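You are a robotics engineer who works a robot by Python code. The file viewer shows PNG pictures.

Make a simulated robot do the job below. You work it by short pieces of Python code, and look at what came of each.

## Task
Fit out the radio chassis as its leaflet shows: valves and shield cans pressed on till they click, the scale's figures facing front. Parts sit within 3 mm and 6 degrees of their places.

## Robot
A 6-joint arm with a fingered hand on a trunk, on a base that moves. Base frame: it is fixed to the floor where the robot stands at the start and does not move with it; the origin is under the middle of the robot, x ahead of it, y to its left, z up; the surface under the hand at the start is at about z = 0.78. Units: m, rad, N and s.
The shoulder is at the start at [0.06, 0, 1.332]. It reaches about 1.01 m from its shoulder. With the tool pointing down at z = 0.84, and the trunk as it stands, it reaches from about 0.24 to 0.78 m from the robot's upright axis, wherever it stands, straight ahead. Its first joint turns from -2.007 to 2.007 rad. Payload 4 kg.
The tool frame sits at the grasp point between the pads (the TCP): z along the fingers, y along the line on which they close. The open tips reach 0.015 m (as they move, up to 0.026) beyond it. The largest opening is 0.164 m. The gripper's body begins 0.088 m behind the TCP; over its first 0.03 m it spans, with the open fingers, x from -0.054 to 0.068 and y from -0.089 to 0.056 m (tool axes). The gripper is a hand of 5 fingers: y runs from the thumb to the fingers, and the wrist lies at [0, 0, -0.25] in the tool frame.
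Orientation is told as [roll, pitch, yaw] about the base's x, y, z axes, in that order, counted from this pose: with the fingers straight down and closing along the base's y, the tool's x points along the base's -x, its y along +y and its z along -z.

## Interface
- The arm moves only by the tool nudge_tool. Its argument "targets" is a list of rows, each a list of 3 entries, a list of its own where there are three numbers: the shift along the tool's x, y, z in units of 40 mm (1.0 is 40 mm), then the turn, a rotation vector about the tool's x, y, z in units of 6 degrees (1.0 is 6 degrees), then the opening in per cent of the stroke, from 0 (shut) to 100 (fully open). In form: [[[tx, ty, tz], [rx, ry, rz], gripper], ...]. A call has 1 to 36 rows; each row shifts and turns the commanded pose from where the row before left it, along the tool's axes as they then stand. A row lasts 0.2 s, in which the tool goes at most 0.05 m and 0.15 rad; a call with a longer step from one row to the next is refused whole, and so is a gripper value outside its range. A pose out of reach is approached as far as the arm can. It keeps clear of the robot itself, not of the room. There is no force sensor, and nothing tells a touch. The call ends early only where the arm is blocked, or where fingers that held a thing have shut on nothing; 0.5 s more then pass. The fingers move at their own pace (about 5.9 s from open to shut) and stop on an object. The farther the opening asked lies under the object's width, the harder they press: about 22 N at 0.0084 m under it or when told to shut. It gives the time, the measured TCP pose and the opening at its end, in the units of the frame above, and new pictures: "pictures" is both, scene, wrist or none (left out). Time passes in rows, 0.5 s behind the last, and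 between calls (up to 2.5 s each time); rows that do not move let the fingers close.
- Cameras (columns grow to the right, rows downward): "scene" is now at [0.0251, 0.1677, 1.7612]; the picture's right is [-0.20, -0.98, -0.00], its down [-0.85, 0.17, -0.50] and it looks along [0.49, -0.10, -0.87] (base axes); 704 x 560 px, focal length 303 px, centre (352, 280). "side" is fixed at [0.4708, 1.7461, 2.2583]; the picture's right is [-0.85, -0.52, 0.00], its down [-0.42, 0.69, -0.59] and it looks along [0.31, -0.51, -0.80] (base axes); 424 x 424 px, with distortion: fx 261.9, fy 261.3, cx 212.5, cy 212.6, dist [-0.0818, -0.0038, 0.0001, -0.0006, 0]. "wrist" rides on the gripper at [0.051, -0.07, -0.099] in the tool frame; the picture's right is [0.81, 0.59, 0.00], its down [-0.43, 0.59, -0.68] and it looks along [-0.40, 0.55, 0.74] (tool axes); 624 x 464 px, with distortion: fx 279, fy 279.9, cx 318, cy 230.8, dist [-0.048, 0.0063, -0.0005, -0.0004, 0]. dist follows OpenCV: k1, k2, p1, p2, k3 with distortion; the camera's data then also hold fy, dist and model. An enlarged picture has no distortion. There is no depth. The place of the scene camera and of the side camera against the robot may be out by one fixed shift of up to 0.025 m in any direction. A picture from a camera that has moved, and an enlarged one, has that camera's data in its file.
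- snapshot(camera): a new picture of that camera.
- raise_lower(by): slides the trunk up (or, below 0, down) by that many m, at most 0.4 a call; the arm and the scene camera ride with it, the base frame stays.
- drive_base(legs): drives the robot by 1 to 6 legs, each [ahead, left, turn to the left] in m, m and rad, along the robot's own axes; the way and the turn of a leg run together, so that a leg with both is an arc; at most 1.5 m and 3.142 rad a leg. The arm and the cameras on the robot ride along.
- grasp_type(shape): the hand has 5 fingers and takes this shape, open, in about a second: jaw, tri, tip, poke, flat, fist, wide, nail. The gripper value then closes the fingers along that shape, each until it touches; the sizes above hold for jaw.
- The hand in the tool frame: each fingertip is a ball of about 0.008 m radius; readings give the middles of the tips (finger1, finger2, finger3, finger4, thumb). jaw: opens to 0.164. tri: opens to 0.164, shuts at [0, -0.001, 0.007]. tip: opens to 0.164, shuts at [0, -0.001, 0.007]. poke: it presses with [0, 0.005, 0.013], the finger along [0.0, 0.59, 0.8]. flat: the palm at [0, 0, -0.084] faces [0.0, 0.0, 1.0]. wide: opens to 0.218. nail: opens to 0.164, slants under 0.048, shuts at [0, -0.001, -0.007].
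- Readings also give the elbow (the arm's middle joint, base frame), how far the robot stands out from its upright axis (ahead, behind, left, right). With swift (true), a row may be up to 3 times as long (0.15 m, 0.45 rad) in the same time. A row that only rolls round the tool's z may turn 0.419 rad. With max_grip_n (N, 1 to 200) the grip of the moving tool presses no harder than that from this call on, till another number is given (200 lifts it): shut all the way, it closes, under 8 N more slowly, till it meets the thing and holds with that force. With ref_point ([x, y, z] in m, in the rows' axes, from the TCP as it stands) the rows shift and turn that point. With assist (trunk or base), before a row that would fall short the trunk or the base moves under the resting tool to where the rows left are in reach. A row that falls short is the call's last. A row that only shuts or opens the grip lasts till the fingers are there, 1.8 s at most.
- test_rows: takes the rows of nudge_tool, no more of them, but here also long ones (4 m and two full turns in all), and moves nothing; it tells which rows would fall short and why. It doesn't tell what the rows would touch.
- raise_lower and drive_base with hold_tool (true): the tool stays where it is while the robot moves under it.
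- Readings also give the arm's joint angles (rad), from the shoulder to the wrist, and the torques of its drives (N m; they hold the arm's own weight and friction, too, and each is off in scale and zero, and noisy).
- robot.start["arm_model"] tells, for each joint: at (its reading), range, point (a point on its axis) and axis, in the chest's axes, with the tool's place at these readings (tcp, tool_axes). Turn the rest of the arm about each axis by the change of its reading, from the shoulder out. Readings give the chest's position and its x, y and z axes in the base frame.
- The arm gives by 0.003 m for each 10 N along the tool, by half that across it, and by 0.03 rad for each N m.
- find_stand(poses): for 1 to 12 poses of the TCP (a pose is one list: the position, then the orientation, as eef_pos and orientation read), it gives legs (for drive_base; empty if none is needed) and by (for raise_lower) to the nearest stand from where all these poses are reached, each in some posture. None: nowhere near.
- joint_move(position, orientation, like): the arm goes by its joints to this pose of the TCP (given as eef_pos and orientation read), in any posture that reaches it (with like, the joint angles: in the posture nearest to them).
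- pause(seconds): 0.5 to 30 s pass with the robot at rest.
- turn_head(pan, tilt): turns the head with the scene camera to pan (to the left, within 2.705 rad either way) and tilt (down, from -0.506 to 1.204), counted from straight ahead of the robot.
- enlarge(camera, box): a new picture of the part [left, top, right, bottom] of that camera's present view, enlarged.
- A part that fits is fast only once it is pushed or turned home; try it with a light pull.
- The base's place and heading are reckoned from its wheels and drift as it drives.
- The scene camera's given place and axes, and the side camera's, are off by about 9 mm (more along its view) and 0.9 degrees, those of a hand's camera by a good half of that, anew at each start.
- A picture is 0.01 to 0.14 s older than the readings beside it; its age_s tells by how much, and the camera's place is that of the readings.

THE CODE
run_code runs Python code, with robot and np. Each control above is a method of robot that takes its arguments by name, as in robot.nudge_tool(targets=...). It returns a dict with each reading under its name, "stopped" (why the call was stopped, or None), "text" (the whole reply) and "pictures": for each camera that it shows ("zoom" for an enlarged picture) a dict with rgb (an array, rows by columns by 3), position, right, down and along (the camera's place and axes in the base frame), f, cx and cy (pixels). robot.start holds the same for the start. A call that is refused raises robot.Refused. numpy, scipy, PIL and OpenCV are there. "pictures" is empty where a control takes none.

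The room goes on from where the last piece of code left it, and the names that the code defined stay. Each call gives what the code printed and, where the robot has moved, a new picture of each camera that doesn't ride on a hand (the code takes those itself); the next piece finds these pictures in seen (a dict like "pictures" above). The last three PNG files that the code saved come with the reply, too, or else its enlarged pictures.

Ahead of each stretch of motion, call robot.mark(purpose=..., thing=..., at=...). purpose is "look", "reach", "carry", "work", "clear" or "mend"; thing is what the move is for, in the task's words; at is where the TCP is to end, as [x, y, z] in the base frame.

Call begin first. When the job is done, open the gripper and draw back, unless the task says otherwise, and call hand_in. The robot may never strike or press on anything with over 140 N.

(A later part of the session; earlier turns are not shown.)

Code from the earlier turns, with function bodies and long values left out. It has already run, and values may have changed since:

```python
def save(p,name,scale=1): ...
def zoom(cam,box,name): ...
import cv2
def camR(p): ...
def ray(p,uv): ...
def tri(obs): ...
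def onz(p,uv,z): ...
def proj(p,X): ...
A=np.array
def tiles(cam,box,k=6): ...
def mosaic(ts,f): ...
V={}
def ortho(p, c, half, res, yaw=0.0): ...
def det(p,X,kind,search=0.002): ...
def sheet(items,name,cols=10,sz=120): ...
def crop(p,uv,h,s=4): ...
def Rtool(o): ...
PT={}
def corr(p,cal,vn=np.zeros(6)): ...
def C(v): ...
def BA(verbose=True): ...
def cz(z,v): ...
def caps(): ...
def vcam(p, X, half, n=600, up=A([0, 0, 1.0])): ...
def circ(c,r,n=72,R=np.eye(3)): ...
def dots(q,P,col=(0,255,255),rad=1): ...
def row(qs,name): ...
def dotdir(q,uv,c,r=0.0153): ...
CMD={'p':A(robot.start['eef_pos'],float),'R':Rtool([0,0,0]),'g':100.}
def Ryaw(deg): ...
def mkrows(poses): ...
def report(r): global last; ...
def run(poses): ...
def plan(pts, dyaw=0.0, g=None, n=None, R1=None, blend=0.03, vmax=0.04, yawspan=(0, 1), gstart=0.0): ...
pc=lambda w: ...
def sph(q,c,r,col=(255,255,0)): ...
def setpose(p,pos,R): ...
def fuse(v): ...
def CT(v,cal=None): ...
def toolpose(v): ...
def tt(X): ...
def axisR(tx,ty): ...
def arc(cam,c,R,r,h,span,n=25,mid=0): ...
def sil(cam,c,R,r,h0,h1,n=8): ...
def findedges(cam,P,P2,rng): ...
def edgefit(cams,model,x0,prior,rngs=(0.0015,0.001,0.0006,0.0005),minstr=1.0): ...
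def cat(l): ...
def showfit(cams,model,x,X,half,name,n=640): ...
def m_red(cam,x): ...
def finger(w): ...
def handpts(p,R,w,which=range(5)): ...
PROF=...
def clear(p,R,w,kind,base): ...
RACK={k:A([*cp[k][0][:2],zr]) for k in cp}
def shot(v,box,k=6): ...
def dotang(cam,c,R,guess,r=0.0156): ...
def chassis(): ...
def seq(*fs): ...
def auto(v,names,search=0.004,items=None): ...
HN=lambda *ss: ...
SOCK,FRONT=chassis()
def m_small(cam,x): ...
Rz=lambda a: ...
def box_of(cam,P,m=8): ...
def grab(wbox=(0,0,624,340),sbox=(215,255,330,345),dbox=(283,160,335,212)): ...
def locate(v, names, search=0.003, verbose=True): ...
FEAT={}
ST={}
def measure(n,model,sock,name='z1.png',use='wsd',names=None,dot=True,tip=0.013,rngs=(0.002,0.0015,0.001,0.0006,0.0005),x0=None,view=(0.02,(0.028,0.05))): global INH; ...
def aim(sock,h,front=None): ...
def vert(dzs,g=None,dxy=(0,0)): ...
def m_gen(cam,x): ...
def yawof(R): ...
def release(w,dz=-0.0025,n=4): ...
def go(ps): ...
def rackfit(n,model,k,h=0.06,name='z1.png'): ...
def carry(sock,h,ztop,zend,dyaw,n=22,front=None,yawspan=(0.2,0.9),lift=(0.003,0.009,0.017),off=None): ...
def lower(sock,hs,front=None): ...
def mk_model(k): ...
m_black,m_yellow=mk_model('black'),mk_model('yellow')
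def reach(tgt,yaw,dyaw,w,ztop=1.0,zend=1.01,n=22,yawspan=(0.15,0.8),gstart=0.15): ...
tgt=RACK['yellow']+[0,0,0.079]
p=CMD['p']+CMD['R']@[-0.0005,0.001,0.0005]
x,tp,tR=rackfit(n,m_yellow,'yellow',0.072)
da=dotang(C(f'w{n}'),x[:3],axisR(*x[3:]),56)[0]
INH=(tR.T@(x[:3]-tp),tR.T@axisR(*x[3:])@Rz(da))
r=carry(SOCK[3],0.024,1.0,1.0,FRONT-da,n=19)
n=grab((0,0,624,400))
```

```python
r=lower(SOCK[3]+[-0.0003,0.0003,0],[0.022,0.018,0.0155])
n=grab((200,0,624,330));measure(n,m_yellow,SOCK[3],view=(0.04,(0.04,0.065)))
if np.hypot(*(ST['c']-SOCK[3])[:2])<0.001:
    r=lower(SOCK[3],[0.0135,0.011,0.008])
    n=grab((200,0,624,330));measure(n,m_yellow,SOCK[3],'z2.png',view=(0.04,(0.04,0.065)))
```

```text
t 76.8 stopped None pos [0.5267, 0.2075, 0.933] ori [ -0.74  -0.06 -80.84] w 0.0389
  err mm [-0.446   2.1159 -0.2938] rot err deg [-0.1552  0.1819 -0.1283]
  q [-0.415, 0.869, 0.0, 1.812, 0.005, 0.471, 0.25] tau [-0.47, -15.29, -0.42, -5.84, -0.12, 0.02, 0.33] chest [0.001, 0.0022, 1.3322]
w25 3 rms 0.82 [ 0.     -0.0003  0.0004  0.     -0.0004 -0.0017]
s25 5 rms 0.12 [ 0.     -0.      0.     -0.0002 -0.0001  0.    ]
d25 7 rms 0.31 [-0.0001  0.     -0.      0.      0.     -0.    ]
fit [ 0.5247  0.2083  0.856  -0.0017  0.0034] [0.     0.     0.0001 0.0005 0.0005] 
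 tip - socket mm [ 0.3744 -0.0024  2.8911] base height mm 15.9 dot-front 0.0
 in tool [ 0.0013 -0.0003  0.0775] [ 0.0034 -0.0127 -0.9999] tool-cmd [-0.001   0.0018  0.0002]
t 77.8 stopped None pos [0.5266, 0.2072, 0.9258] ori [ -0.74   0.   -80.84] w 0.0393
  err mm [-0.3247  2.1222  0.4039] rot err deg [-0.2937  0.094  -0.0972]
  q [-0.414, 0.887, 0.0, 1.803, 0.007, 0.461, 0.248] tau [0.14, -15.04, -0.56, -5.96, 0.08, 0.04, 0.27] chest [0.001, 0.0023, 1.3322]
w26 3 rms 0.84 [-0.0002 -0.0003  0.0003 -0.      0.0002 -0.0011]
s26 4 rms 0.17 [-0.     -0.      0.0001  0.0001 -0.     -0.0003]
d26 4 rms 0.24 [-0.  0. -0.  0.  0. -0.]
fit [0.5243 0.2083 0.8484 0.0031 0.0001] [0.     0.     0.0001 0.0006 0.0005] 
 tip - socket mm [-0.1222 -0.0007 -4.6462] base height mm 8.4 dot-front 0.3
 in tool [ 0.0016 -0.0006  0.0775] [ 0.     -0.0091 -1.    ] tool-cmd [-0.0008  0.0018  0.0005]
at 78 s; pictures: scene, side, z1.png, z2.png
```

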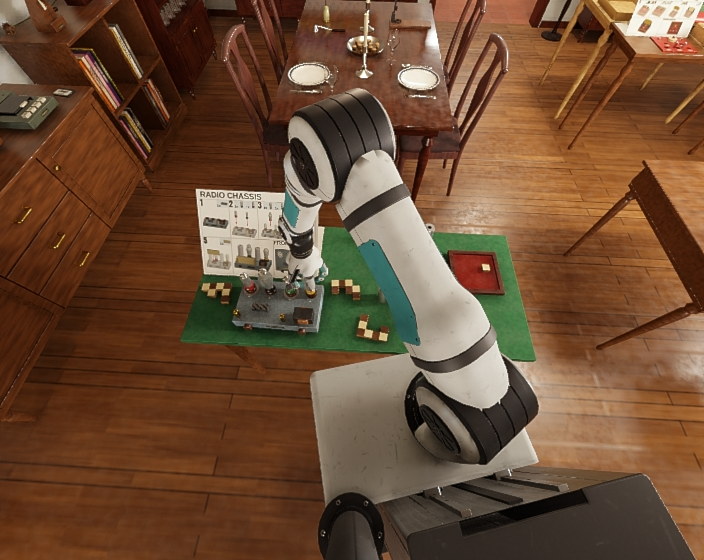

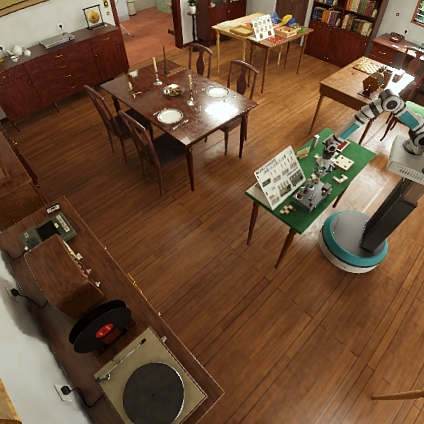

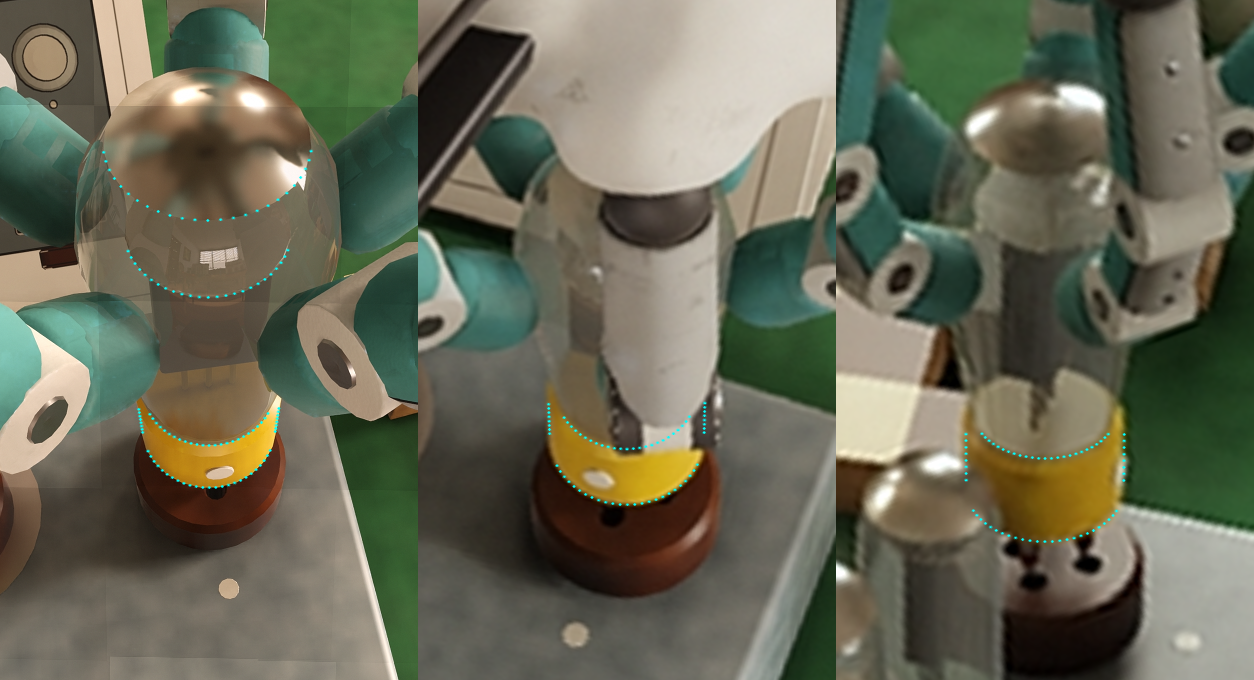

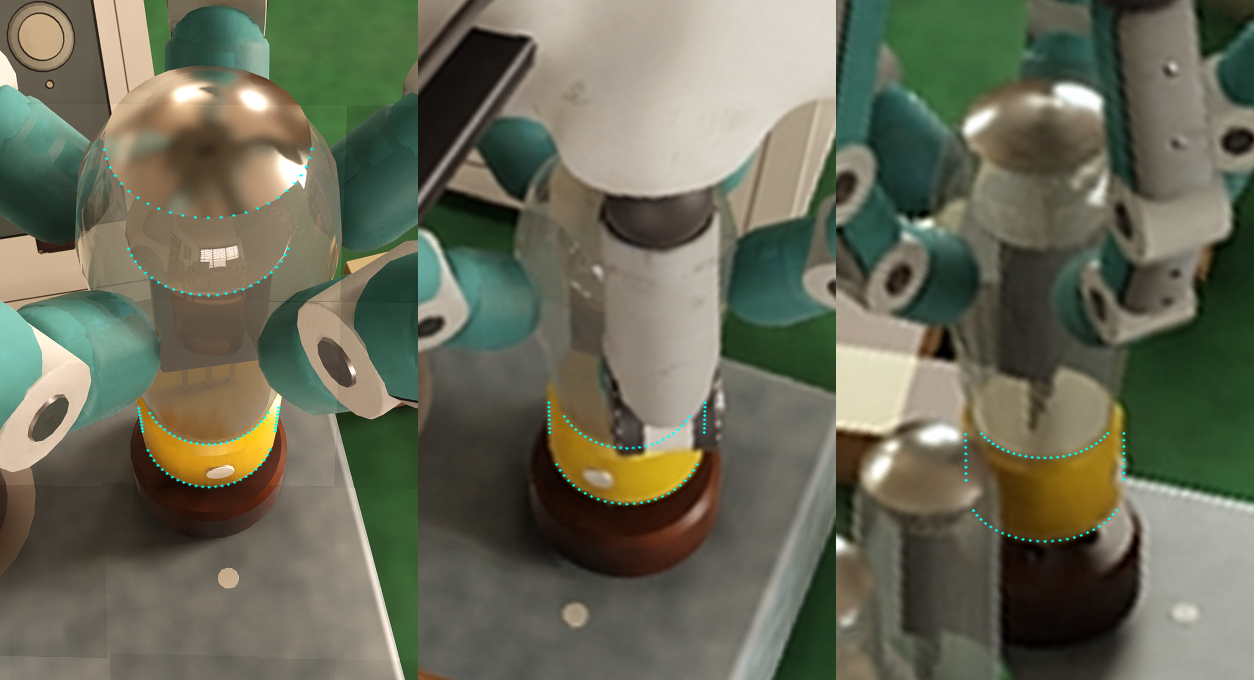

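```python
robot.mark(purpose='work',thing='yellow valve',at=(SOCK[3]+[0,0,0.078]).tolist())
r=vert(-A([0.002,0.0045,0.007,0.0095,0.012,0.0142,0.016]))
n=grab((200,0,624,330));measure(n,m_yellow,SOCK[3],view=(0.04,(0.04,0.065)))
if ST['c'][2]-SOCK[3][2]<0.0013:
    d=(ST['tp']-CMD['p'])[2]+0.003
    r=vert(d*A([0.35,0.7,0.9,1]))
    n=grab((200,0,624,330));measure(n,m_yellow,SOCK[3],view=(0.04,(0.04,0.065)))
qs=[]
for v in('w0','w24','s0','d0'):
    c=PT['C1'];q=vcam(C(v),c-[0,0,0.052],(0.027,0.062),680)
    for h in(0,0.107): dots(q,circ(c-[0,0,h],0.02,40))
    qs.append(q)
row(qs,'z2.png')
```

```text
t 79.6 stopped None pos [0.5255, 0.206, 0.9183] ori [ -0.52   0.11 -80.96] w 0.0397
  err mm [-1.4247  0.9222  8.9039] rot err deg [-0.1441 -0.1138 -0.2124]
  q [-0.412, 0.911, 0.0, 1.791, 0.012, 0.449, 0.243] tau [0.74, -9.53, -0.49, -1.57, -0.63, -0.33, 0.22] chest [0.0006, 0.0016, 1.3316]
  tips [[0.0249, -0.0092, 0.0051], [0.0161, 0.0201, 0.0049], [-0.0143, 0.0188, 0.0058], [-0.0231, -0.0076, 0.0056], [-0.0001, -0.0263, 0.0051]]
w27 3 rms 0.79 [-0.0002  0.0001 -0.0001  0.0006  0.0003 -0.0015]
s27 4 rms 0.18 [-0.     -0.      0.0001  0.0002 -0.0001 -0.0004]
d27 3 rms 0.27 [-0.  0. -0.  0.  0. -0.]
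fit [ 0.5239  0.2085  0.8412 -0.0017 -0.0037] [0.     0.     0.0001 0.0006 0.0005] 
 tip - socket mm [ -0.4561   0.3006 -11.8912] base height mm 1.1 dot-front 0.3
 in tool [ 0.0019 -0.0006  0.0762] [-0.0021 -0.0116 -0.9999] tool-cmd [-0.0014  0.0016  0.008 ]
t 80.5 stopped None pos [0.5254, 0.2065, 0.9188] ori [ -0.69   0.   -80.79] w 0.0397
  err mm [-1.5247  1.4222 -1.6301] rot err deg [-0.2846  0.0373 -0.04  ]
  q [-0.412, 0.902, 0.0, 1.799, 0.01, 0.449, 0.243] tau [1.43, -17.9, -0.63, -6.51, -0.53, 0.16, 0.22] chest [0.0029, 0.0032, 1.3309]
  tips [[0.0262, -0.0086, 0.0061], [0.0161, 0.0201, 0.0049], [-0.0143, 0.0188, 0.0058], [-0.0231, -0.0076, 0.0056], [-0.0001, -0.0263, 0.0051]]
w28 3 rms 0.77 [ 0.0002  0.0002  0.0002  0.0009 -0.0007 -0.0011]
s28 4 rms 0.19 [ 0.     -0.      0.      0.     -0.0001 -0.0003]
d28 3 rms 0.27 [-0.  0. -0.  0.  0. -0.]
fit [ 0.5239  0.2085  0.8412 -0.0034 -0.0027] [0.     0.     0.0001 0.0006 0.0005] 
 tip - socket mm [ -0.4284   0.2822 -11.9178] base height mm 1.1 dot-front 0.4
 in tool [ 0.0021 -0.0001  0.0769] [-0.0009 -0.0155 -0.9999] tool-cmd [-0.0017  0.0015 -0.0024]
at 81 s; pictures: scene, side, z1.png, z2.png
```

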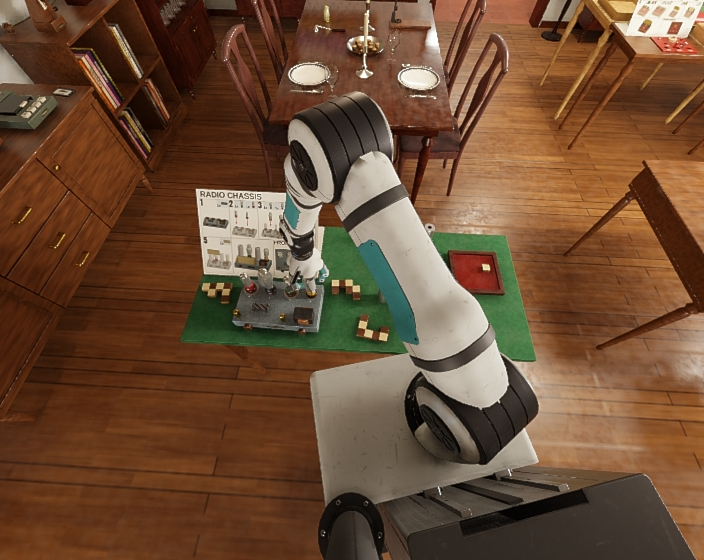

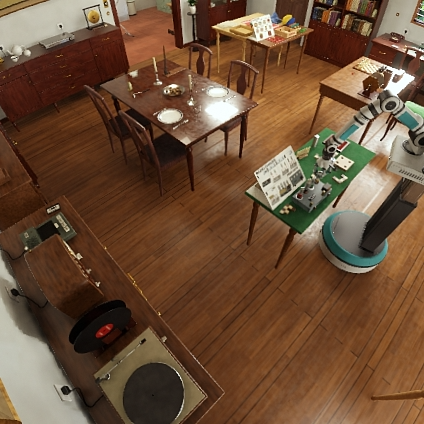

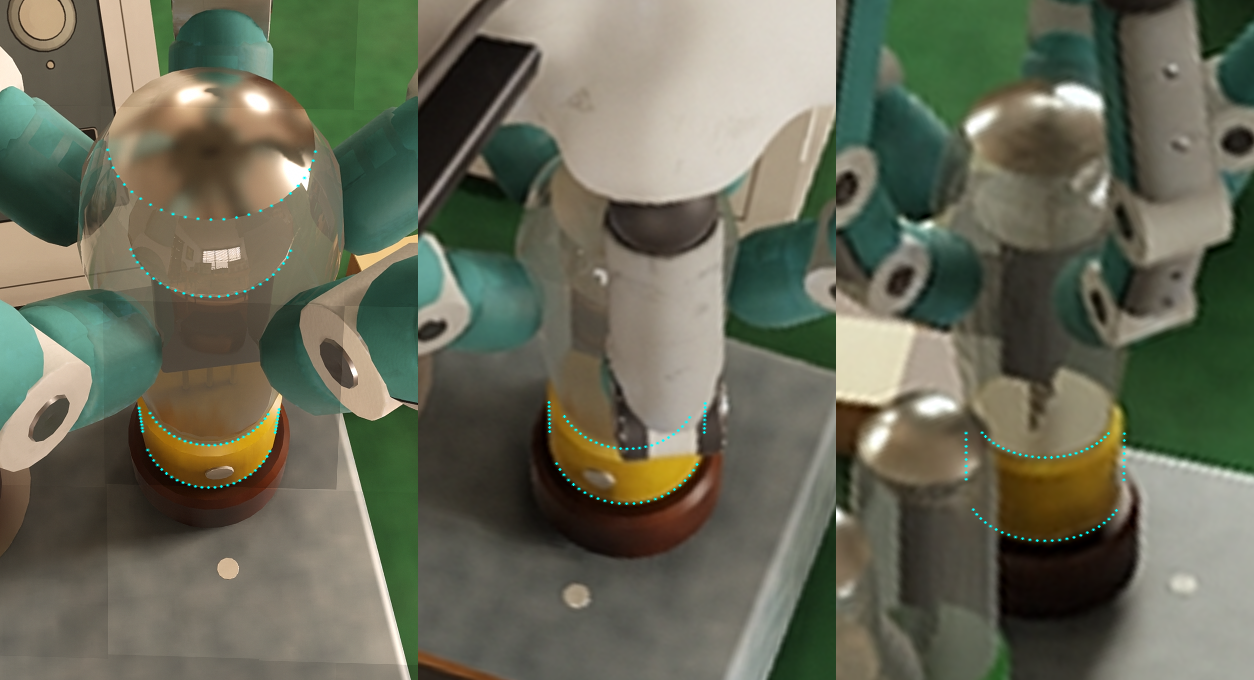

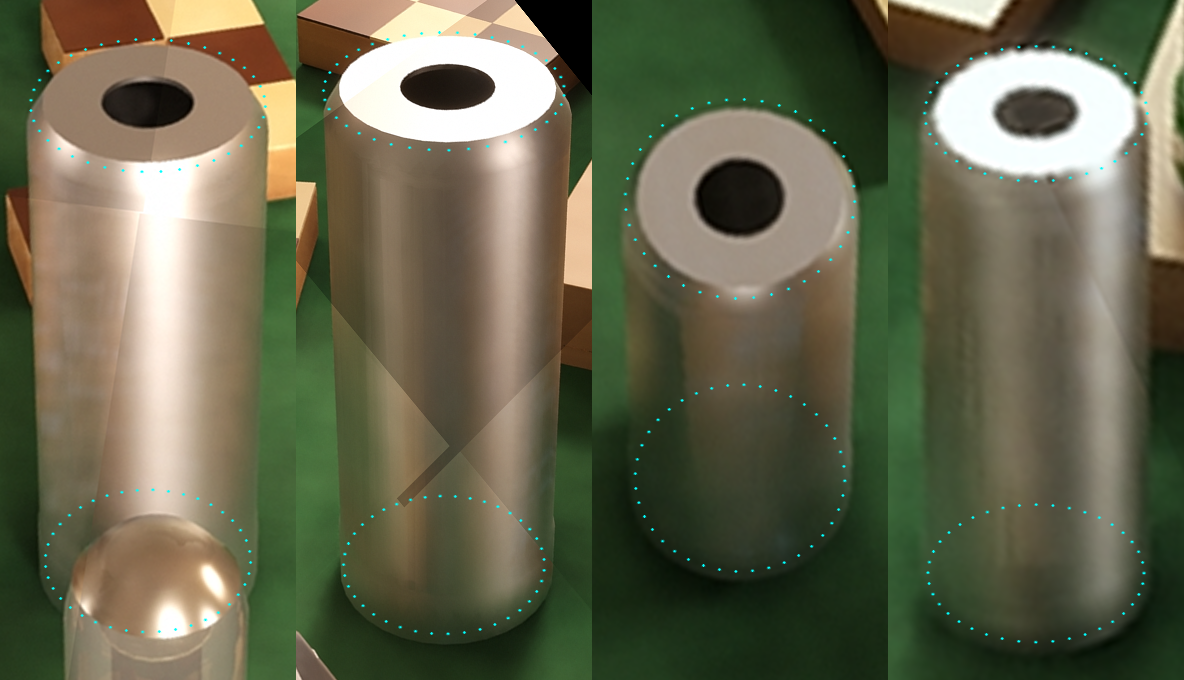

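```python
def m_can0(cam,x):
    c=x[:3];R=np.eye(3)
    return cat([arc(cam,c,R,x[3],0,175,40),arc(cam,c,R,x[4],0,80,12),sil(cam,c,R,x[5],-0.09,-0.012,14),arc(cam,c,R,x[6],x[7],85)])
cams=[C(v) for v in('w0','w24','s0','d0')]
x,s_,E=edgefit(cams,m_can0,[*PT['C1'],0.0177,0.0076,0.0203,0.021,-0.107],A([0.002]*3+[0.001]*4+[0.002]));print(x*1000,s_*1000)
showfit(cams,m_can0,x,x[:3]-[0,0,0.052],(0.027,0.062),'z1.png')
CANP=x[3:];HC=-x[7];RACK['can1']=x[:3]-[0,0,HC];RACK['can2']=PT['C2']-[0,0,HC]+(x[:3]-PT['C1'])
def m_sock(cam,x):
    c=A([x[0],x[1],0]);R=np.eye(3)
    return cat([arc(cam,c,R,x[2],x[3],110,40),arc(cam,c,R,x[4],x[3],70)])
cams=[C(v) for v in('w4','s0','d0','w0','w12')]
x,s_,E=edgefit(cams,m_sock,[*SOCK[2][:2],0.0255,0.826,0.0185],A([0.002]*5));print(x*1000,SOCK[2]);ZC=x[3]
showfit(cams[:3],m_sock,x,SOCK[2],(0.03,0.03),'z2.png',400)
CS={i:A([*SOCK[i][:2],ZC]) for i in(0,2)}
for hh in(0.099,0.102):
  for y in(-88,-82,-78,-74,-70,-60,-52):
    print(hh,y,[round(1000*min(clear(CS[i]+[0,0,hh+dz],Ryaw(y),w,k,SOCK[j]) for dz in np.arange(-0.002,0.05,0.004)),1) for w in(0.037,0.049) for i,k,j in((2,'black',1),(2,'yellow',3),(0,'black',1))])
```

```text
[ 481.4421  -37.6481  889.6661   18.0647    7.8111   20.803    21.0552 -108.931 ] [0.0146 0.0263 0.0211 0.0193 0.0383 0.02   0.0517 0.0892]
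[544.1455 275.5353  25.9012 825.7397  18.9863] [0.5441 0.2754 0.8401]
0.099 -88 [np.float64(14.7), np.float64(-0.2), np.float64(-5.8), np.float64(13.4), np.float64(-5.1), np.float64(-9.6)]
0.099 -82 [np.float64(10.2), np.float64(0.3), np.float64(-4.8), np.float64(9.0), np.float64(-4.2), np.float64(-8.2)]
0.099 -78 [np.float64(7.1), np.float64(1.3), np.float64(-3.1), np.float64(5.4), np.float64(-3.0), np.float64(-6.1)]
0.099 -74 [np.float64(4.2), np.float64(2.6), np.float64(-0.9), np.float64(2.1), np.float64(-1.2), np.float64(-3.5)]
0.099 -70 [np.float64(1.3), np.float64(4.2), np.float64(1.8), np.float64(-1.1), np.float64(0.9), np.float64(-0.6)]
0.099 -60 [np.float64(-4.3), np.float64(9.5), np.float64(9.2), np.float64(-7.6), np.float64(7.4), np.float64(7.8)]
0.099 -52 [np.float64(-5.8), np.float64(14.2), np.float64(14.7), np.float64(-9.6), np.float64(12.9), np.float64(13.4)]
0.102 -88 [np.float64(15.5), np.float64(1.1), np.float64(-4.3), np.float64(14.6), np.float64(-3.7), np.float64(-8.2)]
0.102 -82 [np.float64(10.8), np.float64(1.7), np.float64(-3.4), np.float64(9.5), np.float64(-2.9), np.float64(-7.1)]
0.102 -78 [np.float64(7.8), np.float64(2.6), np.float64(-1.8), np.float64(6.1), np.float64(-1.6), np.float64(-5.3)]
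0.102 -74 [np.float64(5.0), np.float64(3.9), np.float64(0.2), np.float64(2.8), np.float64(0.1), np.float64(-2.7)]
0.102 -70 [np.float64(2.3), np.float64(5.6), np.float64(2.7), np.float64(-0.3), np.float64(2.3), np.float64(0.2)]
0.102 -60 [np.float64(-2.9), np.float64(10.7), np.float64(9.8), np.float64(-6.6), np.float64(8.7), np.float64(8.4)]
0.102 -52 [np.float64(-4.4), np.float64(15.2), np.float64(15.4), np.float64(-8.3), np.float64(13.9), np.float64(14.6)]
at 81 s; pictures: z1.png, z2.png
```

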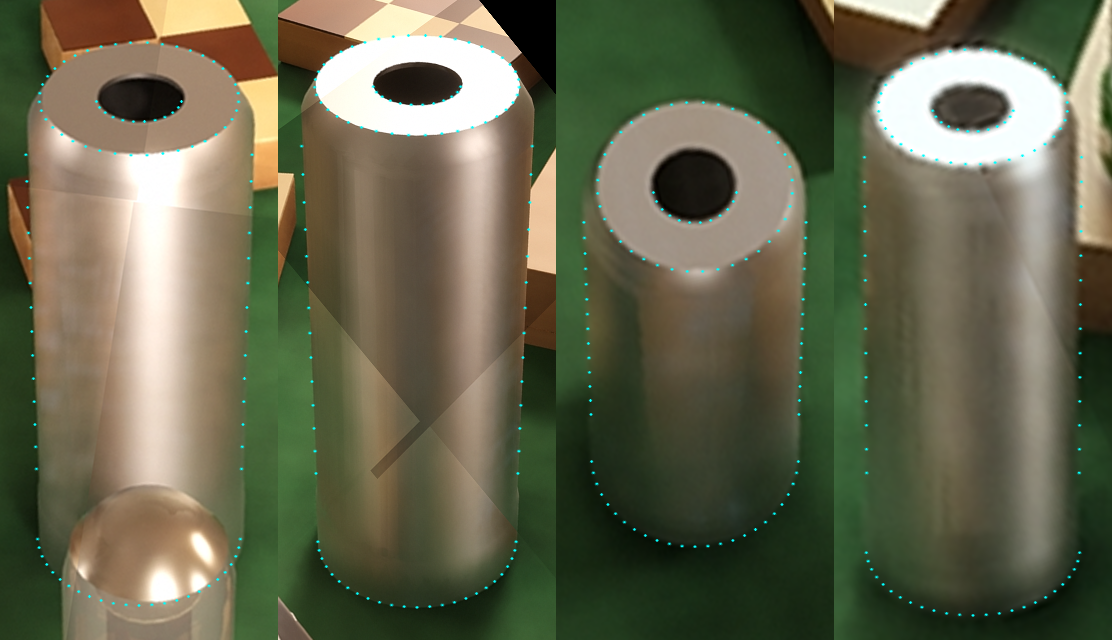

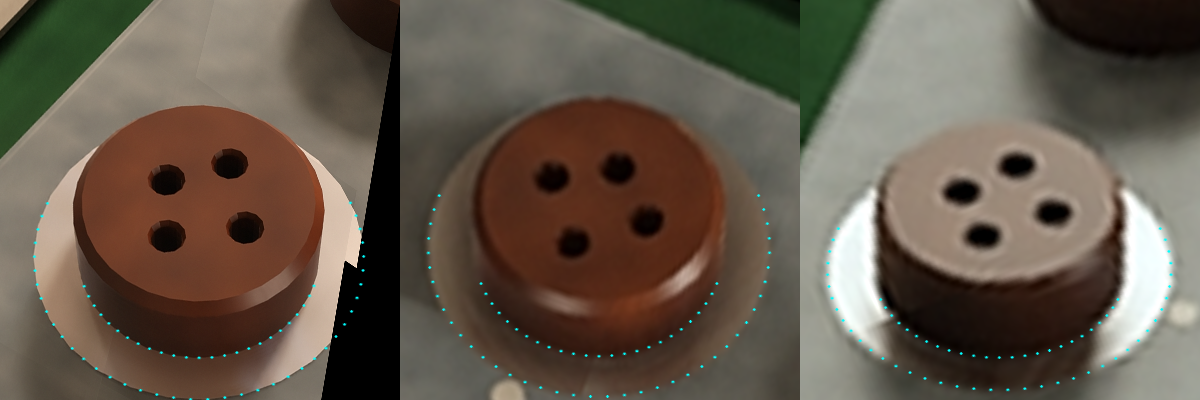

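```python
PROF['can']=[(0,21),(105,20.8),(109,18),(109.1,0)]
def m_can(cam,x):
    c=x[:3];R=axisR(x[3],x[4]);near=np.linalg.norm(cam['position']-c)<0.5
    l=[arc(cam,c,R,CANP[3],0,70),sil(cam,c,R,CANP[2],0.016,0.035 if near else 0.07,6 if near else 14)]
    if near: l+=[arc(cam,c,R,CANP[0],HC,175,50)]
    return cat(l)
robot.mark(purpose='clear',thing='yellow valve',at=(SOCK[3]+[0,0,0.078]).tolist())
r=run(release(0.054,dz=-0.0025,n=3))
tgt=RACK['can1']+[0,0,0.105];OFFR=A([-0.0017,0.0007,0.0007])
robot.mark(purpose='reach',thing='shield can',at=tgt.tolist())
r=reach(tgt,-53,-53-yawof(CMD['R']),0.057,ztop=0.995,zend=0.965,n=15,yawspan=(0.25,0.85),gstart=0.25)
n=grab((220,60,420,380),None,None)
x,tp,tR=rackfit(n,m_can,'can1',0.099)
```

```text
t 81.6 stopped None pos [0.5244, 0.2053, 0.9189] ori [ -0.63   0.   -80.79] w 0.0537
  err mm [-2.5247  0.2222  0.9699] rot err deg [-0.2754 -0.0193 -0.0401]
  q [-0.414, 0.902, 0.0, 1.799, 0.007, 0.449, 0.246] tau [-0.43, -15.27, -0.68, -5.15, -0.13, 0.03, 0.36] chest [0.002, 0.0024, 1.3307]
18 rows
t 85.6 stopped None pos [0.481, -0.0374, 0.8866] ori [ -0.17   0.11 -53.  ] w 0.0587
  err mm [-2.1421  0.9481  1.5649] rot err deg [-0.0119  0.2062  0.0016]
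  q [0.091, 0.887, 0.0, 2.04, 0.0, 0.216, -0.737] tau [0.13, -13.4, -0.56, -2.47, 0.0, -0.04, 0.24] chest [0.0021, 0.0003, 1.3315]
[ 0.4818 -0.0372  0.7816 -0.0015  0.0006] [0.0006 0.0002 0.0005 0.0027 0.0018] vs stored [0.3564 0.4103 0.914 ] 
 in tool [0.     0.0005 0.0056] tool-cmd [-0.0019  0.0008  0.0012]
at 86 s; pictures: scene, side, z1.png
```

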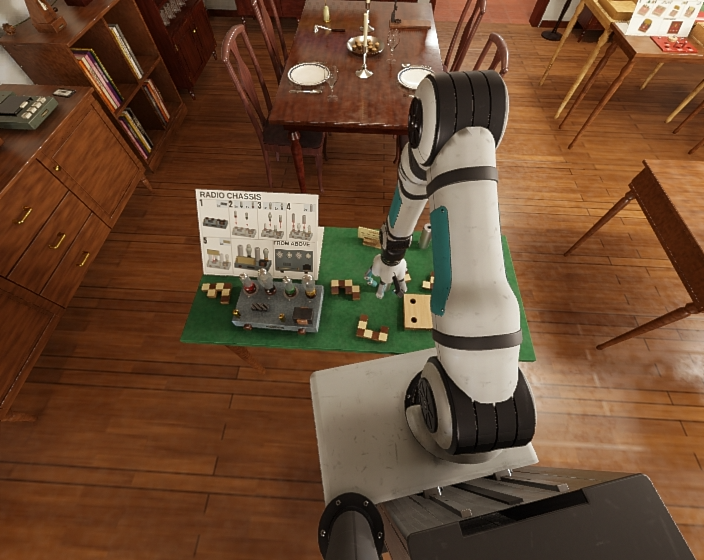

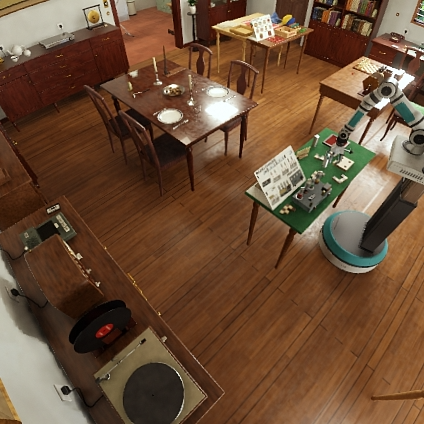

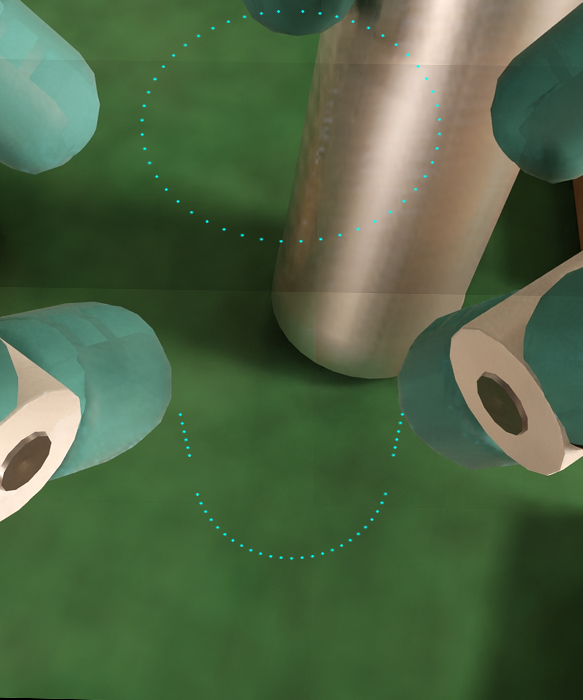

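```python
r_=robot.snapshot(camera='wrist');print(r_['text'][:300]);save(r_['pictures']['wrist'],'z1.png',1.5)
z=zoom('side',[305,130,360,185],'z2.png');save(z,'z2.png',2)
z=zoom('scene',[345,235,455,325],'z3.png')
```

```text
taken
at 86 s; pictures: z1.png, z2.png, z3.png
```

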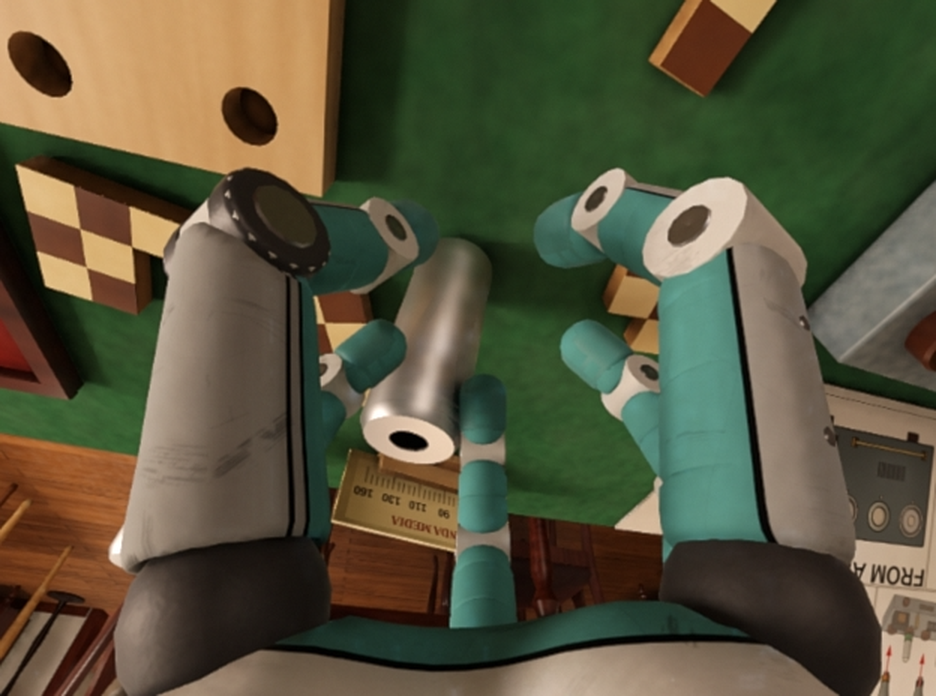

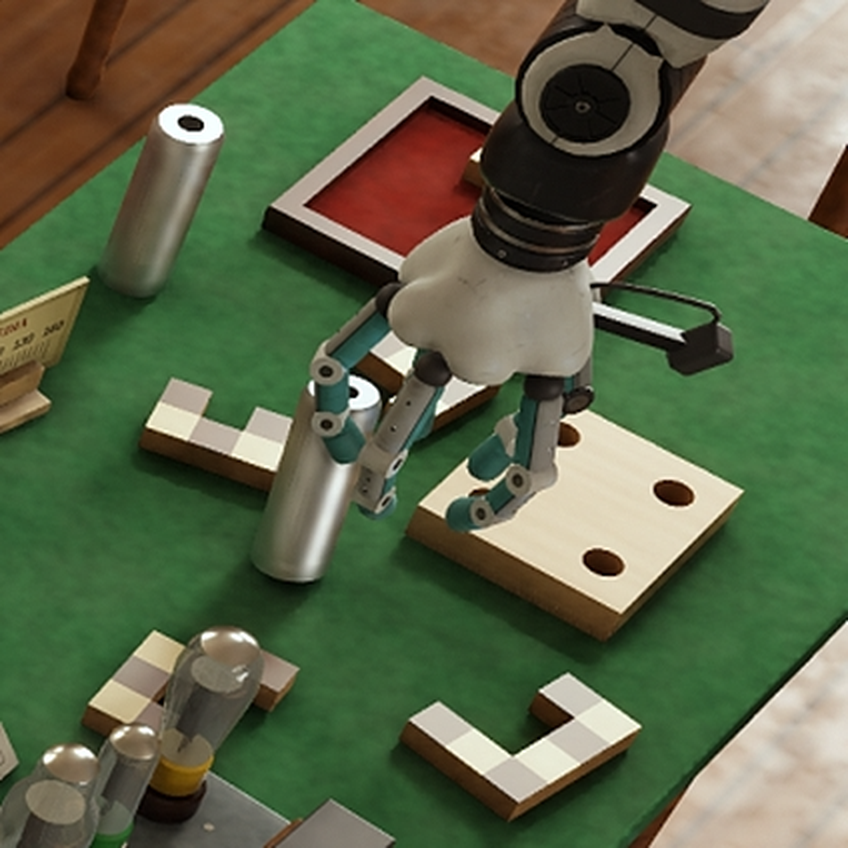

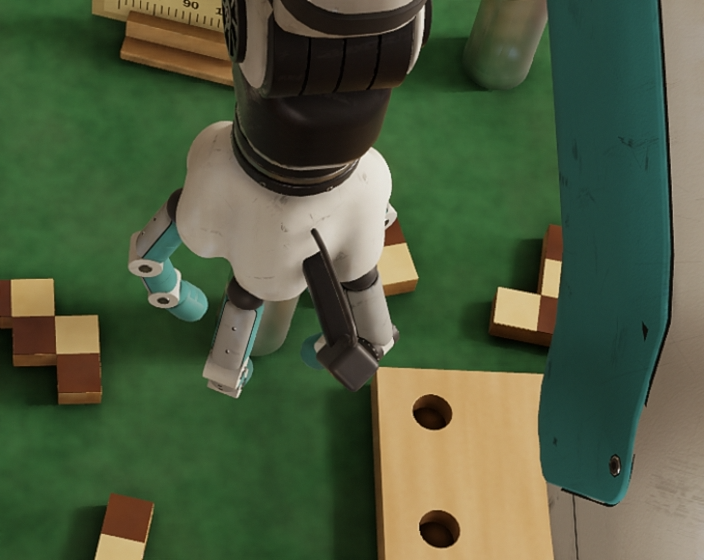

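```python
n=grab((0,0,624,400),(190,185,510,350),(245,125,380,235))
for v in(f'w{n}',f's{n}',f'd{n}'): locate(v,['X1','X2','X3','D1','D2','D3','D4','C2'])
pw=r_['pictures']['wrist'];u=cv2.undistortPoints(np.array([[[408/1.5,440/1.5]]]),A([[279,0,318],[0,279.9,230.8],[0,0,1]]),pw['dist'])[0,0]
cw=C(f'w{n}');X=onz(cw,u*cw['f']+[cw['cx'],cw['cy']],RACK['can1'][2]+HC);print(X)
def m_can2(cam,x):
    c=x[:3];R=axisR(x[3],x[4]);near=np.linalg.norm(cam['position']-c)<0.5
    l=[arc(cam,c,R,CANP[3],0,70),sil(cam,c,R,CANP[2],0.016,0.06,12)]
    if near: l+=[arc(cam,c,R,CANP[0],HC,175,50)]
    return cat(l)
cams=[cw,C(f's{n}'),C(f'd{n}')]
x,s_,E=edgefit(cams,m_can2,[*X[:2],RACK['can1'][2],0,0],A([0.003]*3+[0.03]*2),rngs=(0.002,0.0015,0.001,0.0006));print(x,s_,'moved',x[:3]-RACK['can1'])
showfit(cams,m_can2,x,x[:3]+[0,0,0.055],(0.04,0.07),'z1.png')
tp,tR=toolpose(f'w{n}');print('clear now / rising',[round(1000*clear(tp+[0,0,dz],tR,0.058,'can',x[:3]),1) for dz in(0,0.01,0.02,0.03)])
save(V[f's{n}'],'z2.png',0.5);save(V[f'd{n}'],'z3.png',0.7)
```

```text
w30 2 rms 0.17 [ 0.0004  0.0003 -0.      0.0005 -0.0008  0.0016]
s30 4 rms 0.14 [-0.     -0.     -0.      0.0001 -0.     -0.0005]
d30 5 rms 0.31 [ 0. -0.  0. -0. -0.  0.]
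[ 0.5348 -0.0654  0.8897]
[ 0.5362 -0.0636  0.7804 -0.0034 -0.01  ] [0.0001 0.0001 0.0001 0.0014 0.0009] moved [ 0.0547 -0.026  -0.0003]
clear now / rising [np.float64(-1.4), np.float64(3.2), np.float64(8.9), np.float64(16.0)]
at 86 s; pictures: z1.png, z2.png, z3.png
```

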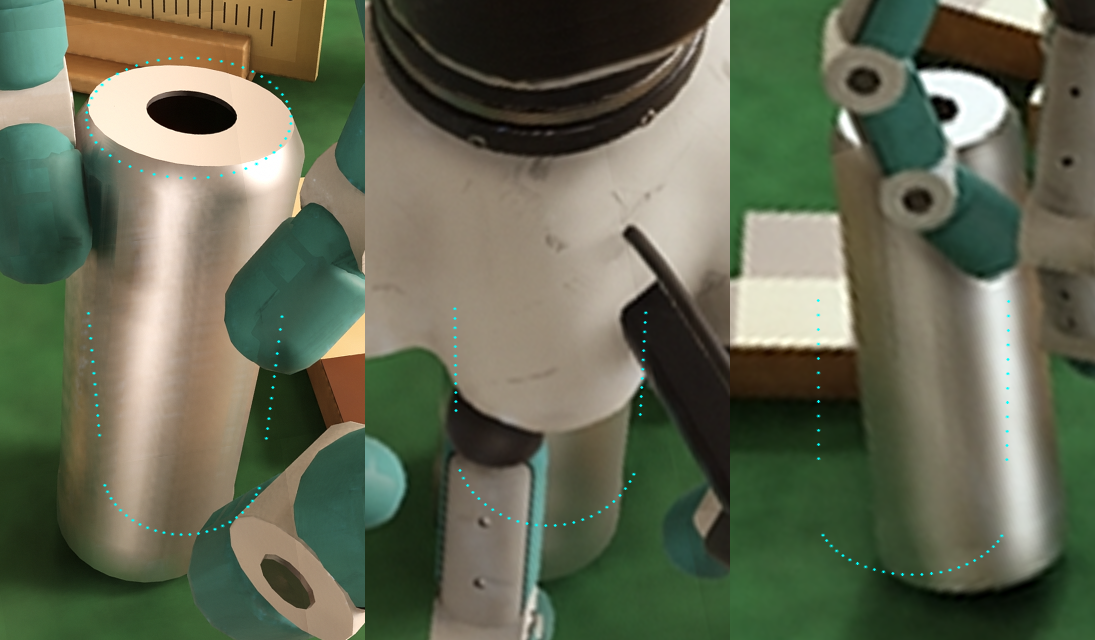

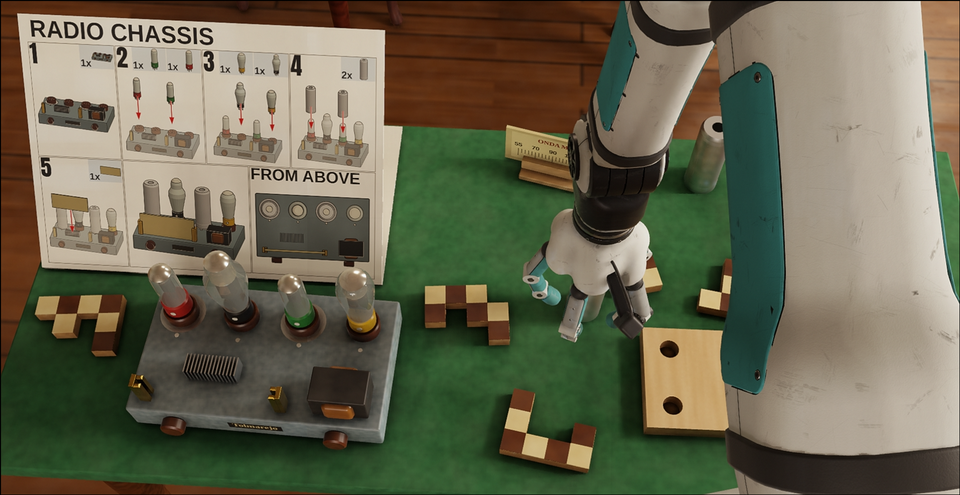

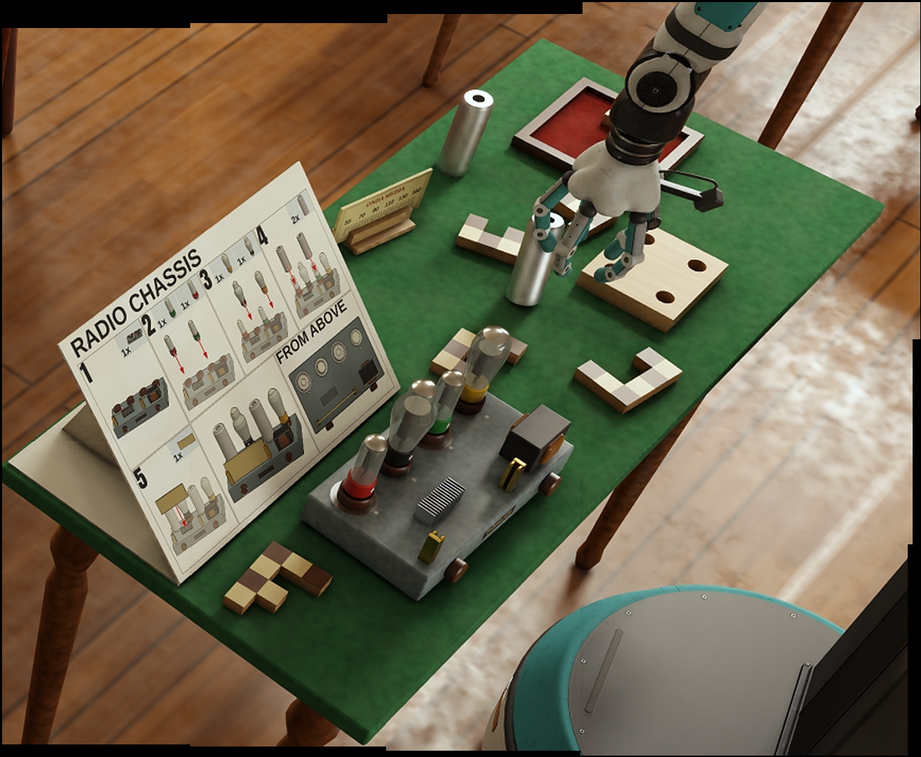

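```python
qs=[vcam(c,x[:3]+[0,0,0.055],(0.04,0.07),640) for c in cams]
print([onz(qs[0],(140,520),0.783),onz(qs[2],(972-730,530),0.783)])
b=(onz(qs[0],(140,520),0.783)+onz(qs[2],(972-730,530),0.783))/2
top=tri([(qs[0],(192,112)),(qs[2],(928-730,110))]);print(top)
ax=top[0]-b;ax/=np.linalg.norm(ax)
cams2=[cams[0],cams[2]]
x2,s_,E=edgefit(cams2,m_can2,[*b,*ax[:2]],A([0.005]*3+[0.06]*2),rngs=(0.004,0.003,0.002,0.0015,0.001,0.0006));print(x2,s_,'moved',x2[:3]-RACK['can1'],'lean',np.degrees(np.hypot(*x2[3:])))
showfit(cams+[C('w29')],m_can2,x2,x2[:3]+[0,0,0.055],(0.035,0.07),'z1.png',600)
```

```text
[array([ 0.5196, -0.0503,  0.783 ]), array([ 0.5227, -0.0557,  0.783 ])]
(array([ 0.5328, -0.0648,  0.8919]), [0.0001, 0.0001])
[ 0.5221 -0.0513  0.7836  0.1085 -0.1249] [0.0001 0.     0.0001 0.0008 0.0005] moved [ 0.0407 -0.0137  0.0029] lean 9.480046876103053
at 86 s; pictures: z1.png
```

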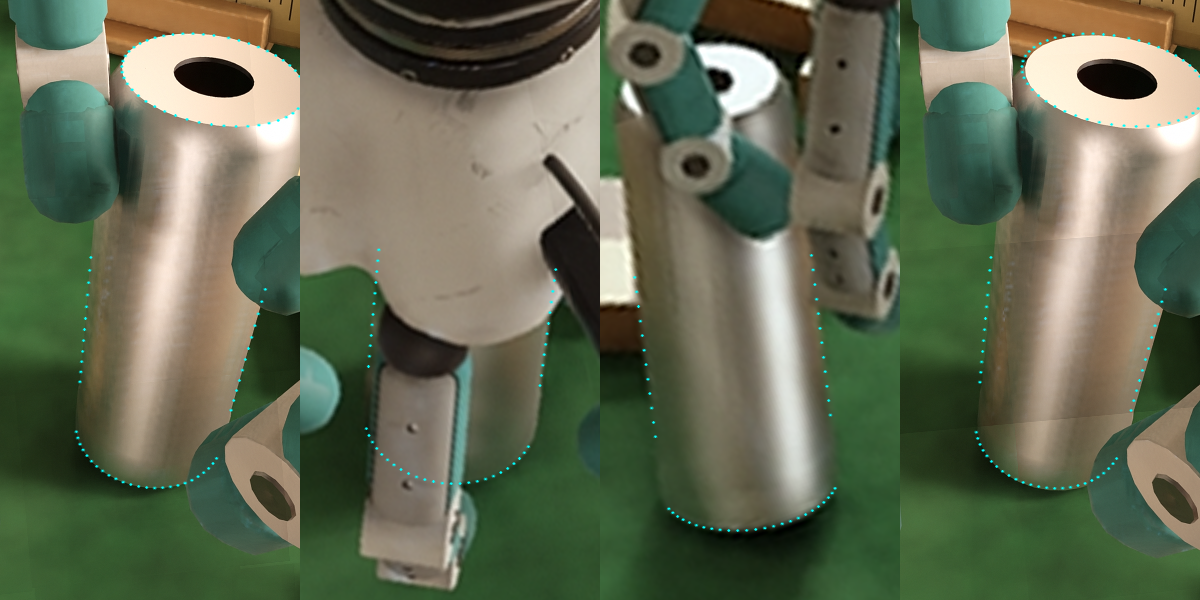

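```python
RACK['can1']=A([0.5219,-0.0511,RACK['can1'][2]]);tgt=RACK['can1']+[0,0,0.105]
robot.mark(purpose='mend',thing='shield can',at=(tgt+[0,0,0.04]).tolist())
p0=CMD['p'].copy()
r=go(seq(lambda:[(p0+A([-0.006,0.012,0.020])*t,CMD['R'],CMD['g']) for t in np.linspace(0.1,1,8)],lambda:plan([p0+[-0.006,0.012,0.04],tgt+[0,0,0.04]-OFFR],n=6,blend=0.01)))
n=grab((220,60,420,380),(345,235,455,325),(305,130,360,185))
x,tp,tR=rackfit(n,m_can,'can1',0.099)
cams=[C(f'{k}{n}') for k in 'wsd'];showfit(cams,m_can,x,x[:3]+[0,0,0.06],(0.04,0.075),'z2.png',600)
```

```text
14 rows
t 88.9 stopped None pos [0.5228, -0.0531, 0.9264] ori [ -0.17   0.17 -53.  ] w 0.0587
  err mm [-0.8    -1.3     1.3649] rot err deg [0.0338 0.2407 0.0017]
  q [0.113, 0.826, 0.0, 1.958, 0.0, 0.361, -0.761] tau [-0.42, -14.42, -0.96, -4.18, -0.13, -0.03, 0.31] chest [0.0021, 0.0002, 1.3315]
[ 0.5223 -0.0519  0.7803  0.0025 -0.    ] [0.     0.     0.0001 0.0005 0.0004] vs stored [ 0.3516 -0.797  -0.4846] 
 in tool [0.     0.0003 0.047 ] tool-cmd [-0.0011 -0.0003  0.0012]
at 89 s; pictures: scene, side, z1.png, z2.png
```

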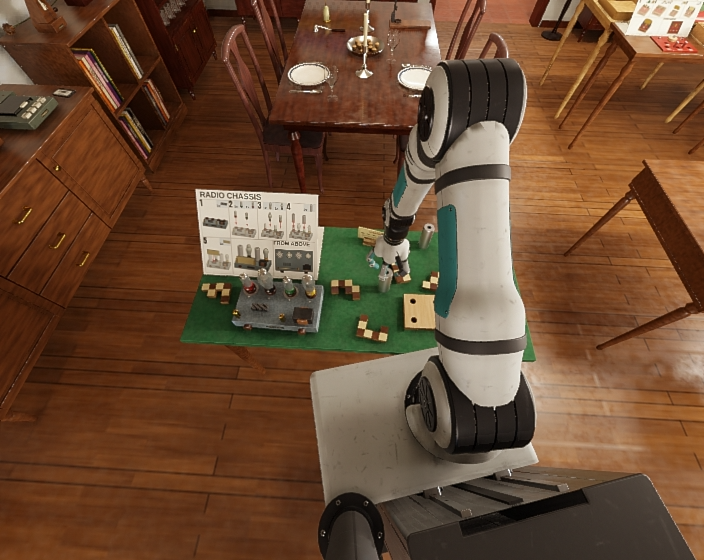

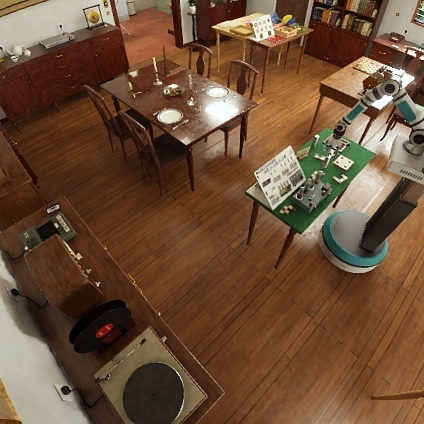

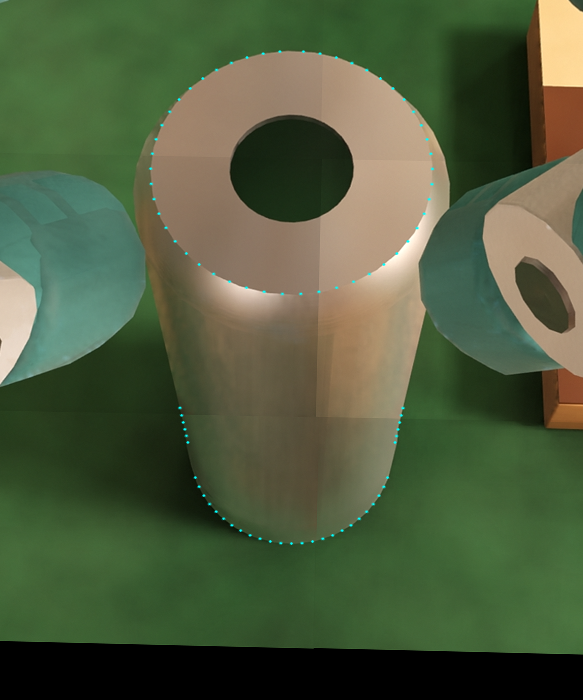

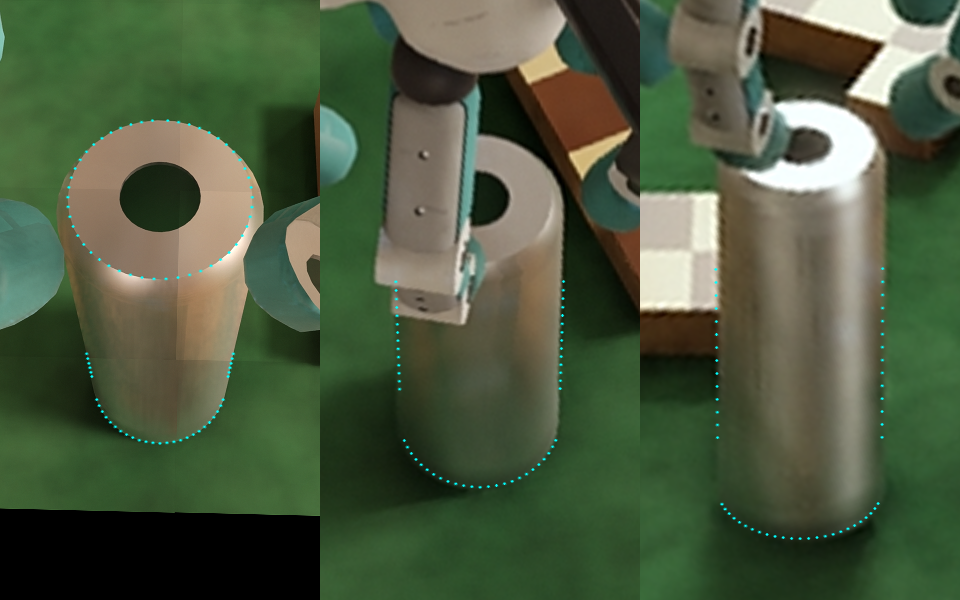

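```python
RACK['can1'][:2]=x[:2];tgt=RACK['can1']+[0,0,0.105]
robot.mark(purpose='reach',thing='shield can',at=tgt.tolist())
r=go(plan([CMD['p']+[0,0,-0.041]],n=4,g=pc(0.053)))
n=grab((220,60,420,380),None,None)
x,tp,tR=rackfit(n,m_can,'can1',0.099)
e=tR.T@(x[:3]+axisR(*x[3:])[:,2]*0.099-tp)
E=findedges(C(f'w{n}'),*m_can(C(f'w{n}'),x),0.0004);print('edge strength',np.median(E[2]))
if np.hypot(*e[:2])<0.002 and np.median(E[2])>2:
    p=CMD['p']+CMD['R']@[0.7*e[0],0.7*e[1],0]
    r=run([(p,CMD['R'],0)]*5);print(r['fingertips'])
    n=grab((220,60,420,380),None,None)
    x,s_,E=edgefit([C(f'w{n}')],m_can,x,A([0.003]*3+[0.03]*2),rngs=(0.002,0.0015,0.001,0.0005));tp,tR=toolpose(f'w{n}');print(x,s_)
    INH=(tR.T@(x[:3]-tp),tR.T@axisR(*x[3:])@Rz(FRONT));print(INH)
    showfit([C(f'w{n}')],m_can,x,x[:3]+[0,0,0.06],(0.05,0.07),'z2.png',700)
```

```text
4 rows
t 90.1 stopped None pos [0.5211, -0.0523, 0.885] ori [ -0.17   0.11 -53.  ] w 0.0521
  err mm [-2.5    -0.5     0.9649] rot err deg [-0.0119  0.2062  0.0016]
  q [0.113, 0.932, 0.0, 1.909, 0.0, 0.304, -0.759] tau [-0.41, -14.45, -0.72, -4.04, -0.15, -0.02, 0.34] chest [0.0021, 0.0002, 1.3315]
[ 0.5211 -0.0512  0.7797  0.0035  0.0001] [0.     0.     0.0001 0.0005 0.0005] vs stored [-1.1353  0.7446 -1.075 ] 
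 in tool [0.0001 0.0008 0.0059] tool-cmd [-0.0027  0.0001  0.0005]
edge strength 13.554839
t 92.0 stopped None pos [0.5213, -0.0522, 0.8849] ori [ -0.17   0.11 -53.  ] w 0.038
  err mm [-2.7226 -0.7738  0.8649] rot err deg [-0.0119  0.2062  0.0016]
  q [0.113, 0.932, 0.0, 1.908, 0.0, 0.304, -0.759] tau [-0.25, -14.77, -0.36, -4.0, 0.01, 0.02, 0.29] chest [0.0022, 0.0002, 1.3315]
[[0.0252, -0.007, 0.0063], [0.0161, 0.021, 0.0053], [-0.0167, 0.0218, 0.0059], [-0.0245, -0.0079, 0.0064], [-0.0001, -0.0252, 0.0064]]
[ 0.5218 -0.0515  0.7811 -0.0005  0.0057] [0.     0.     0.0001 0.0005 0.0005]
(array([-0.0007,  0.001 ,  0.1034]), array([[ 0.8028, -0.5962,  0.0078],
       [-0.5963, -0.8028, -0.001 ],
       [ 0.0069, -0.0039, -1.    ]]))
at 92 s; pictures: scene, side, z1.png, z2.png
```

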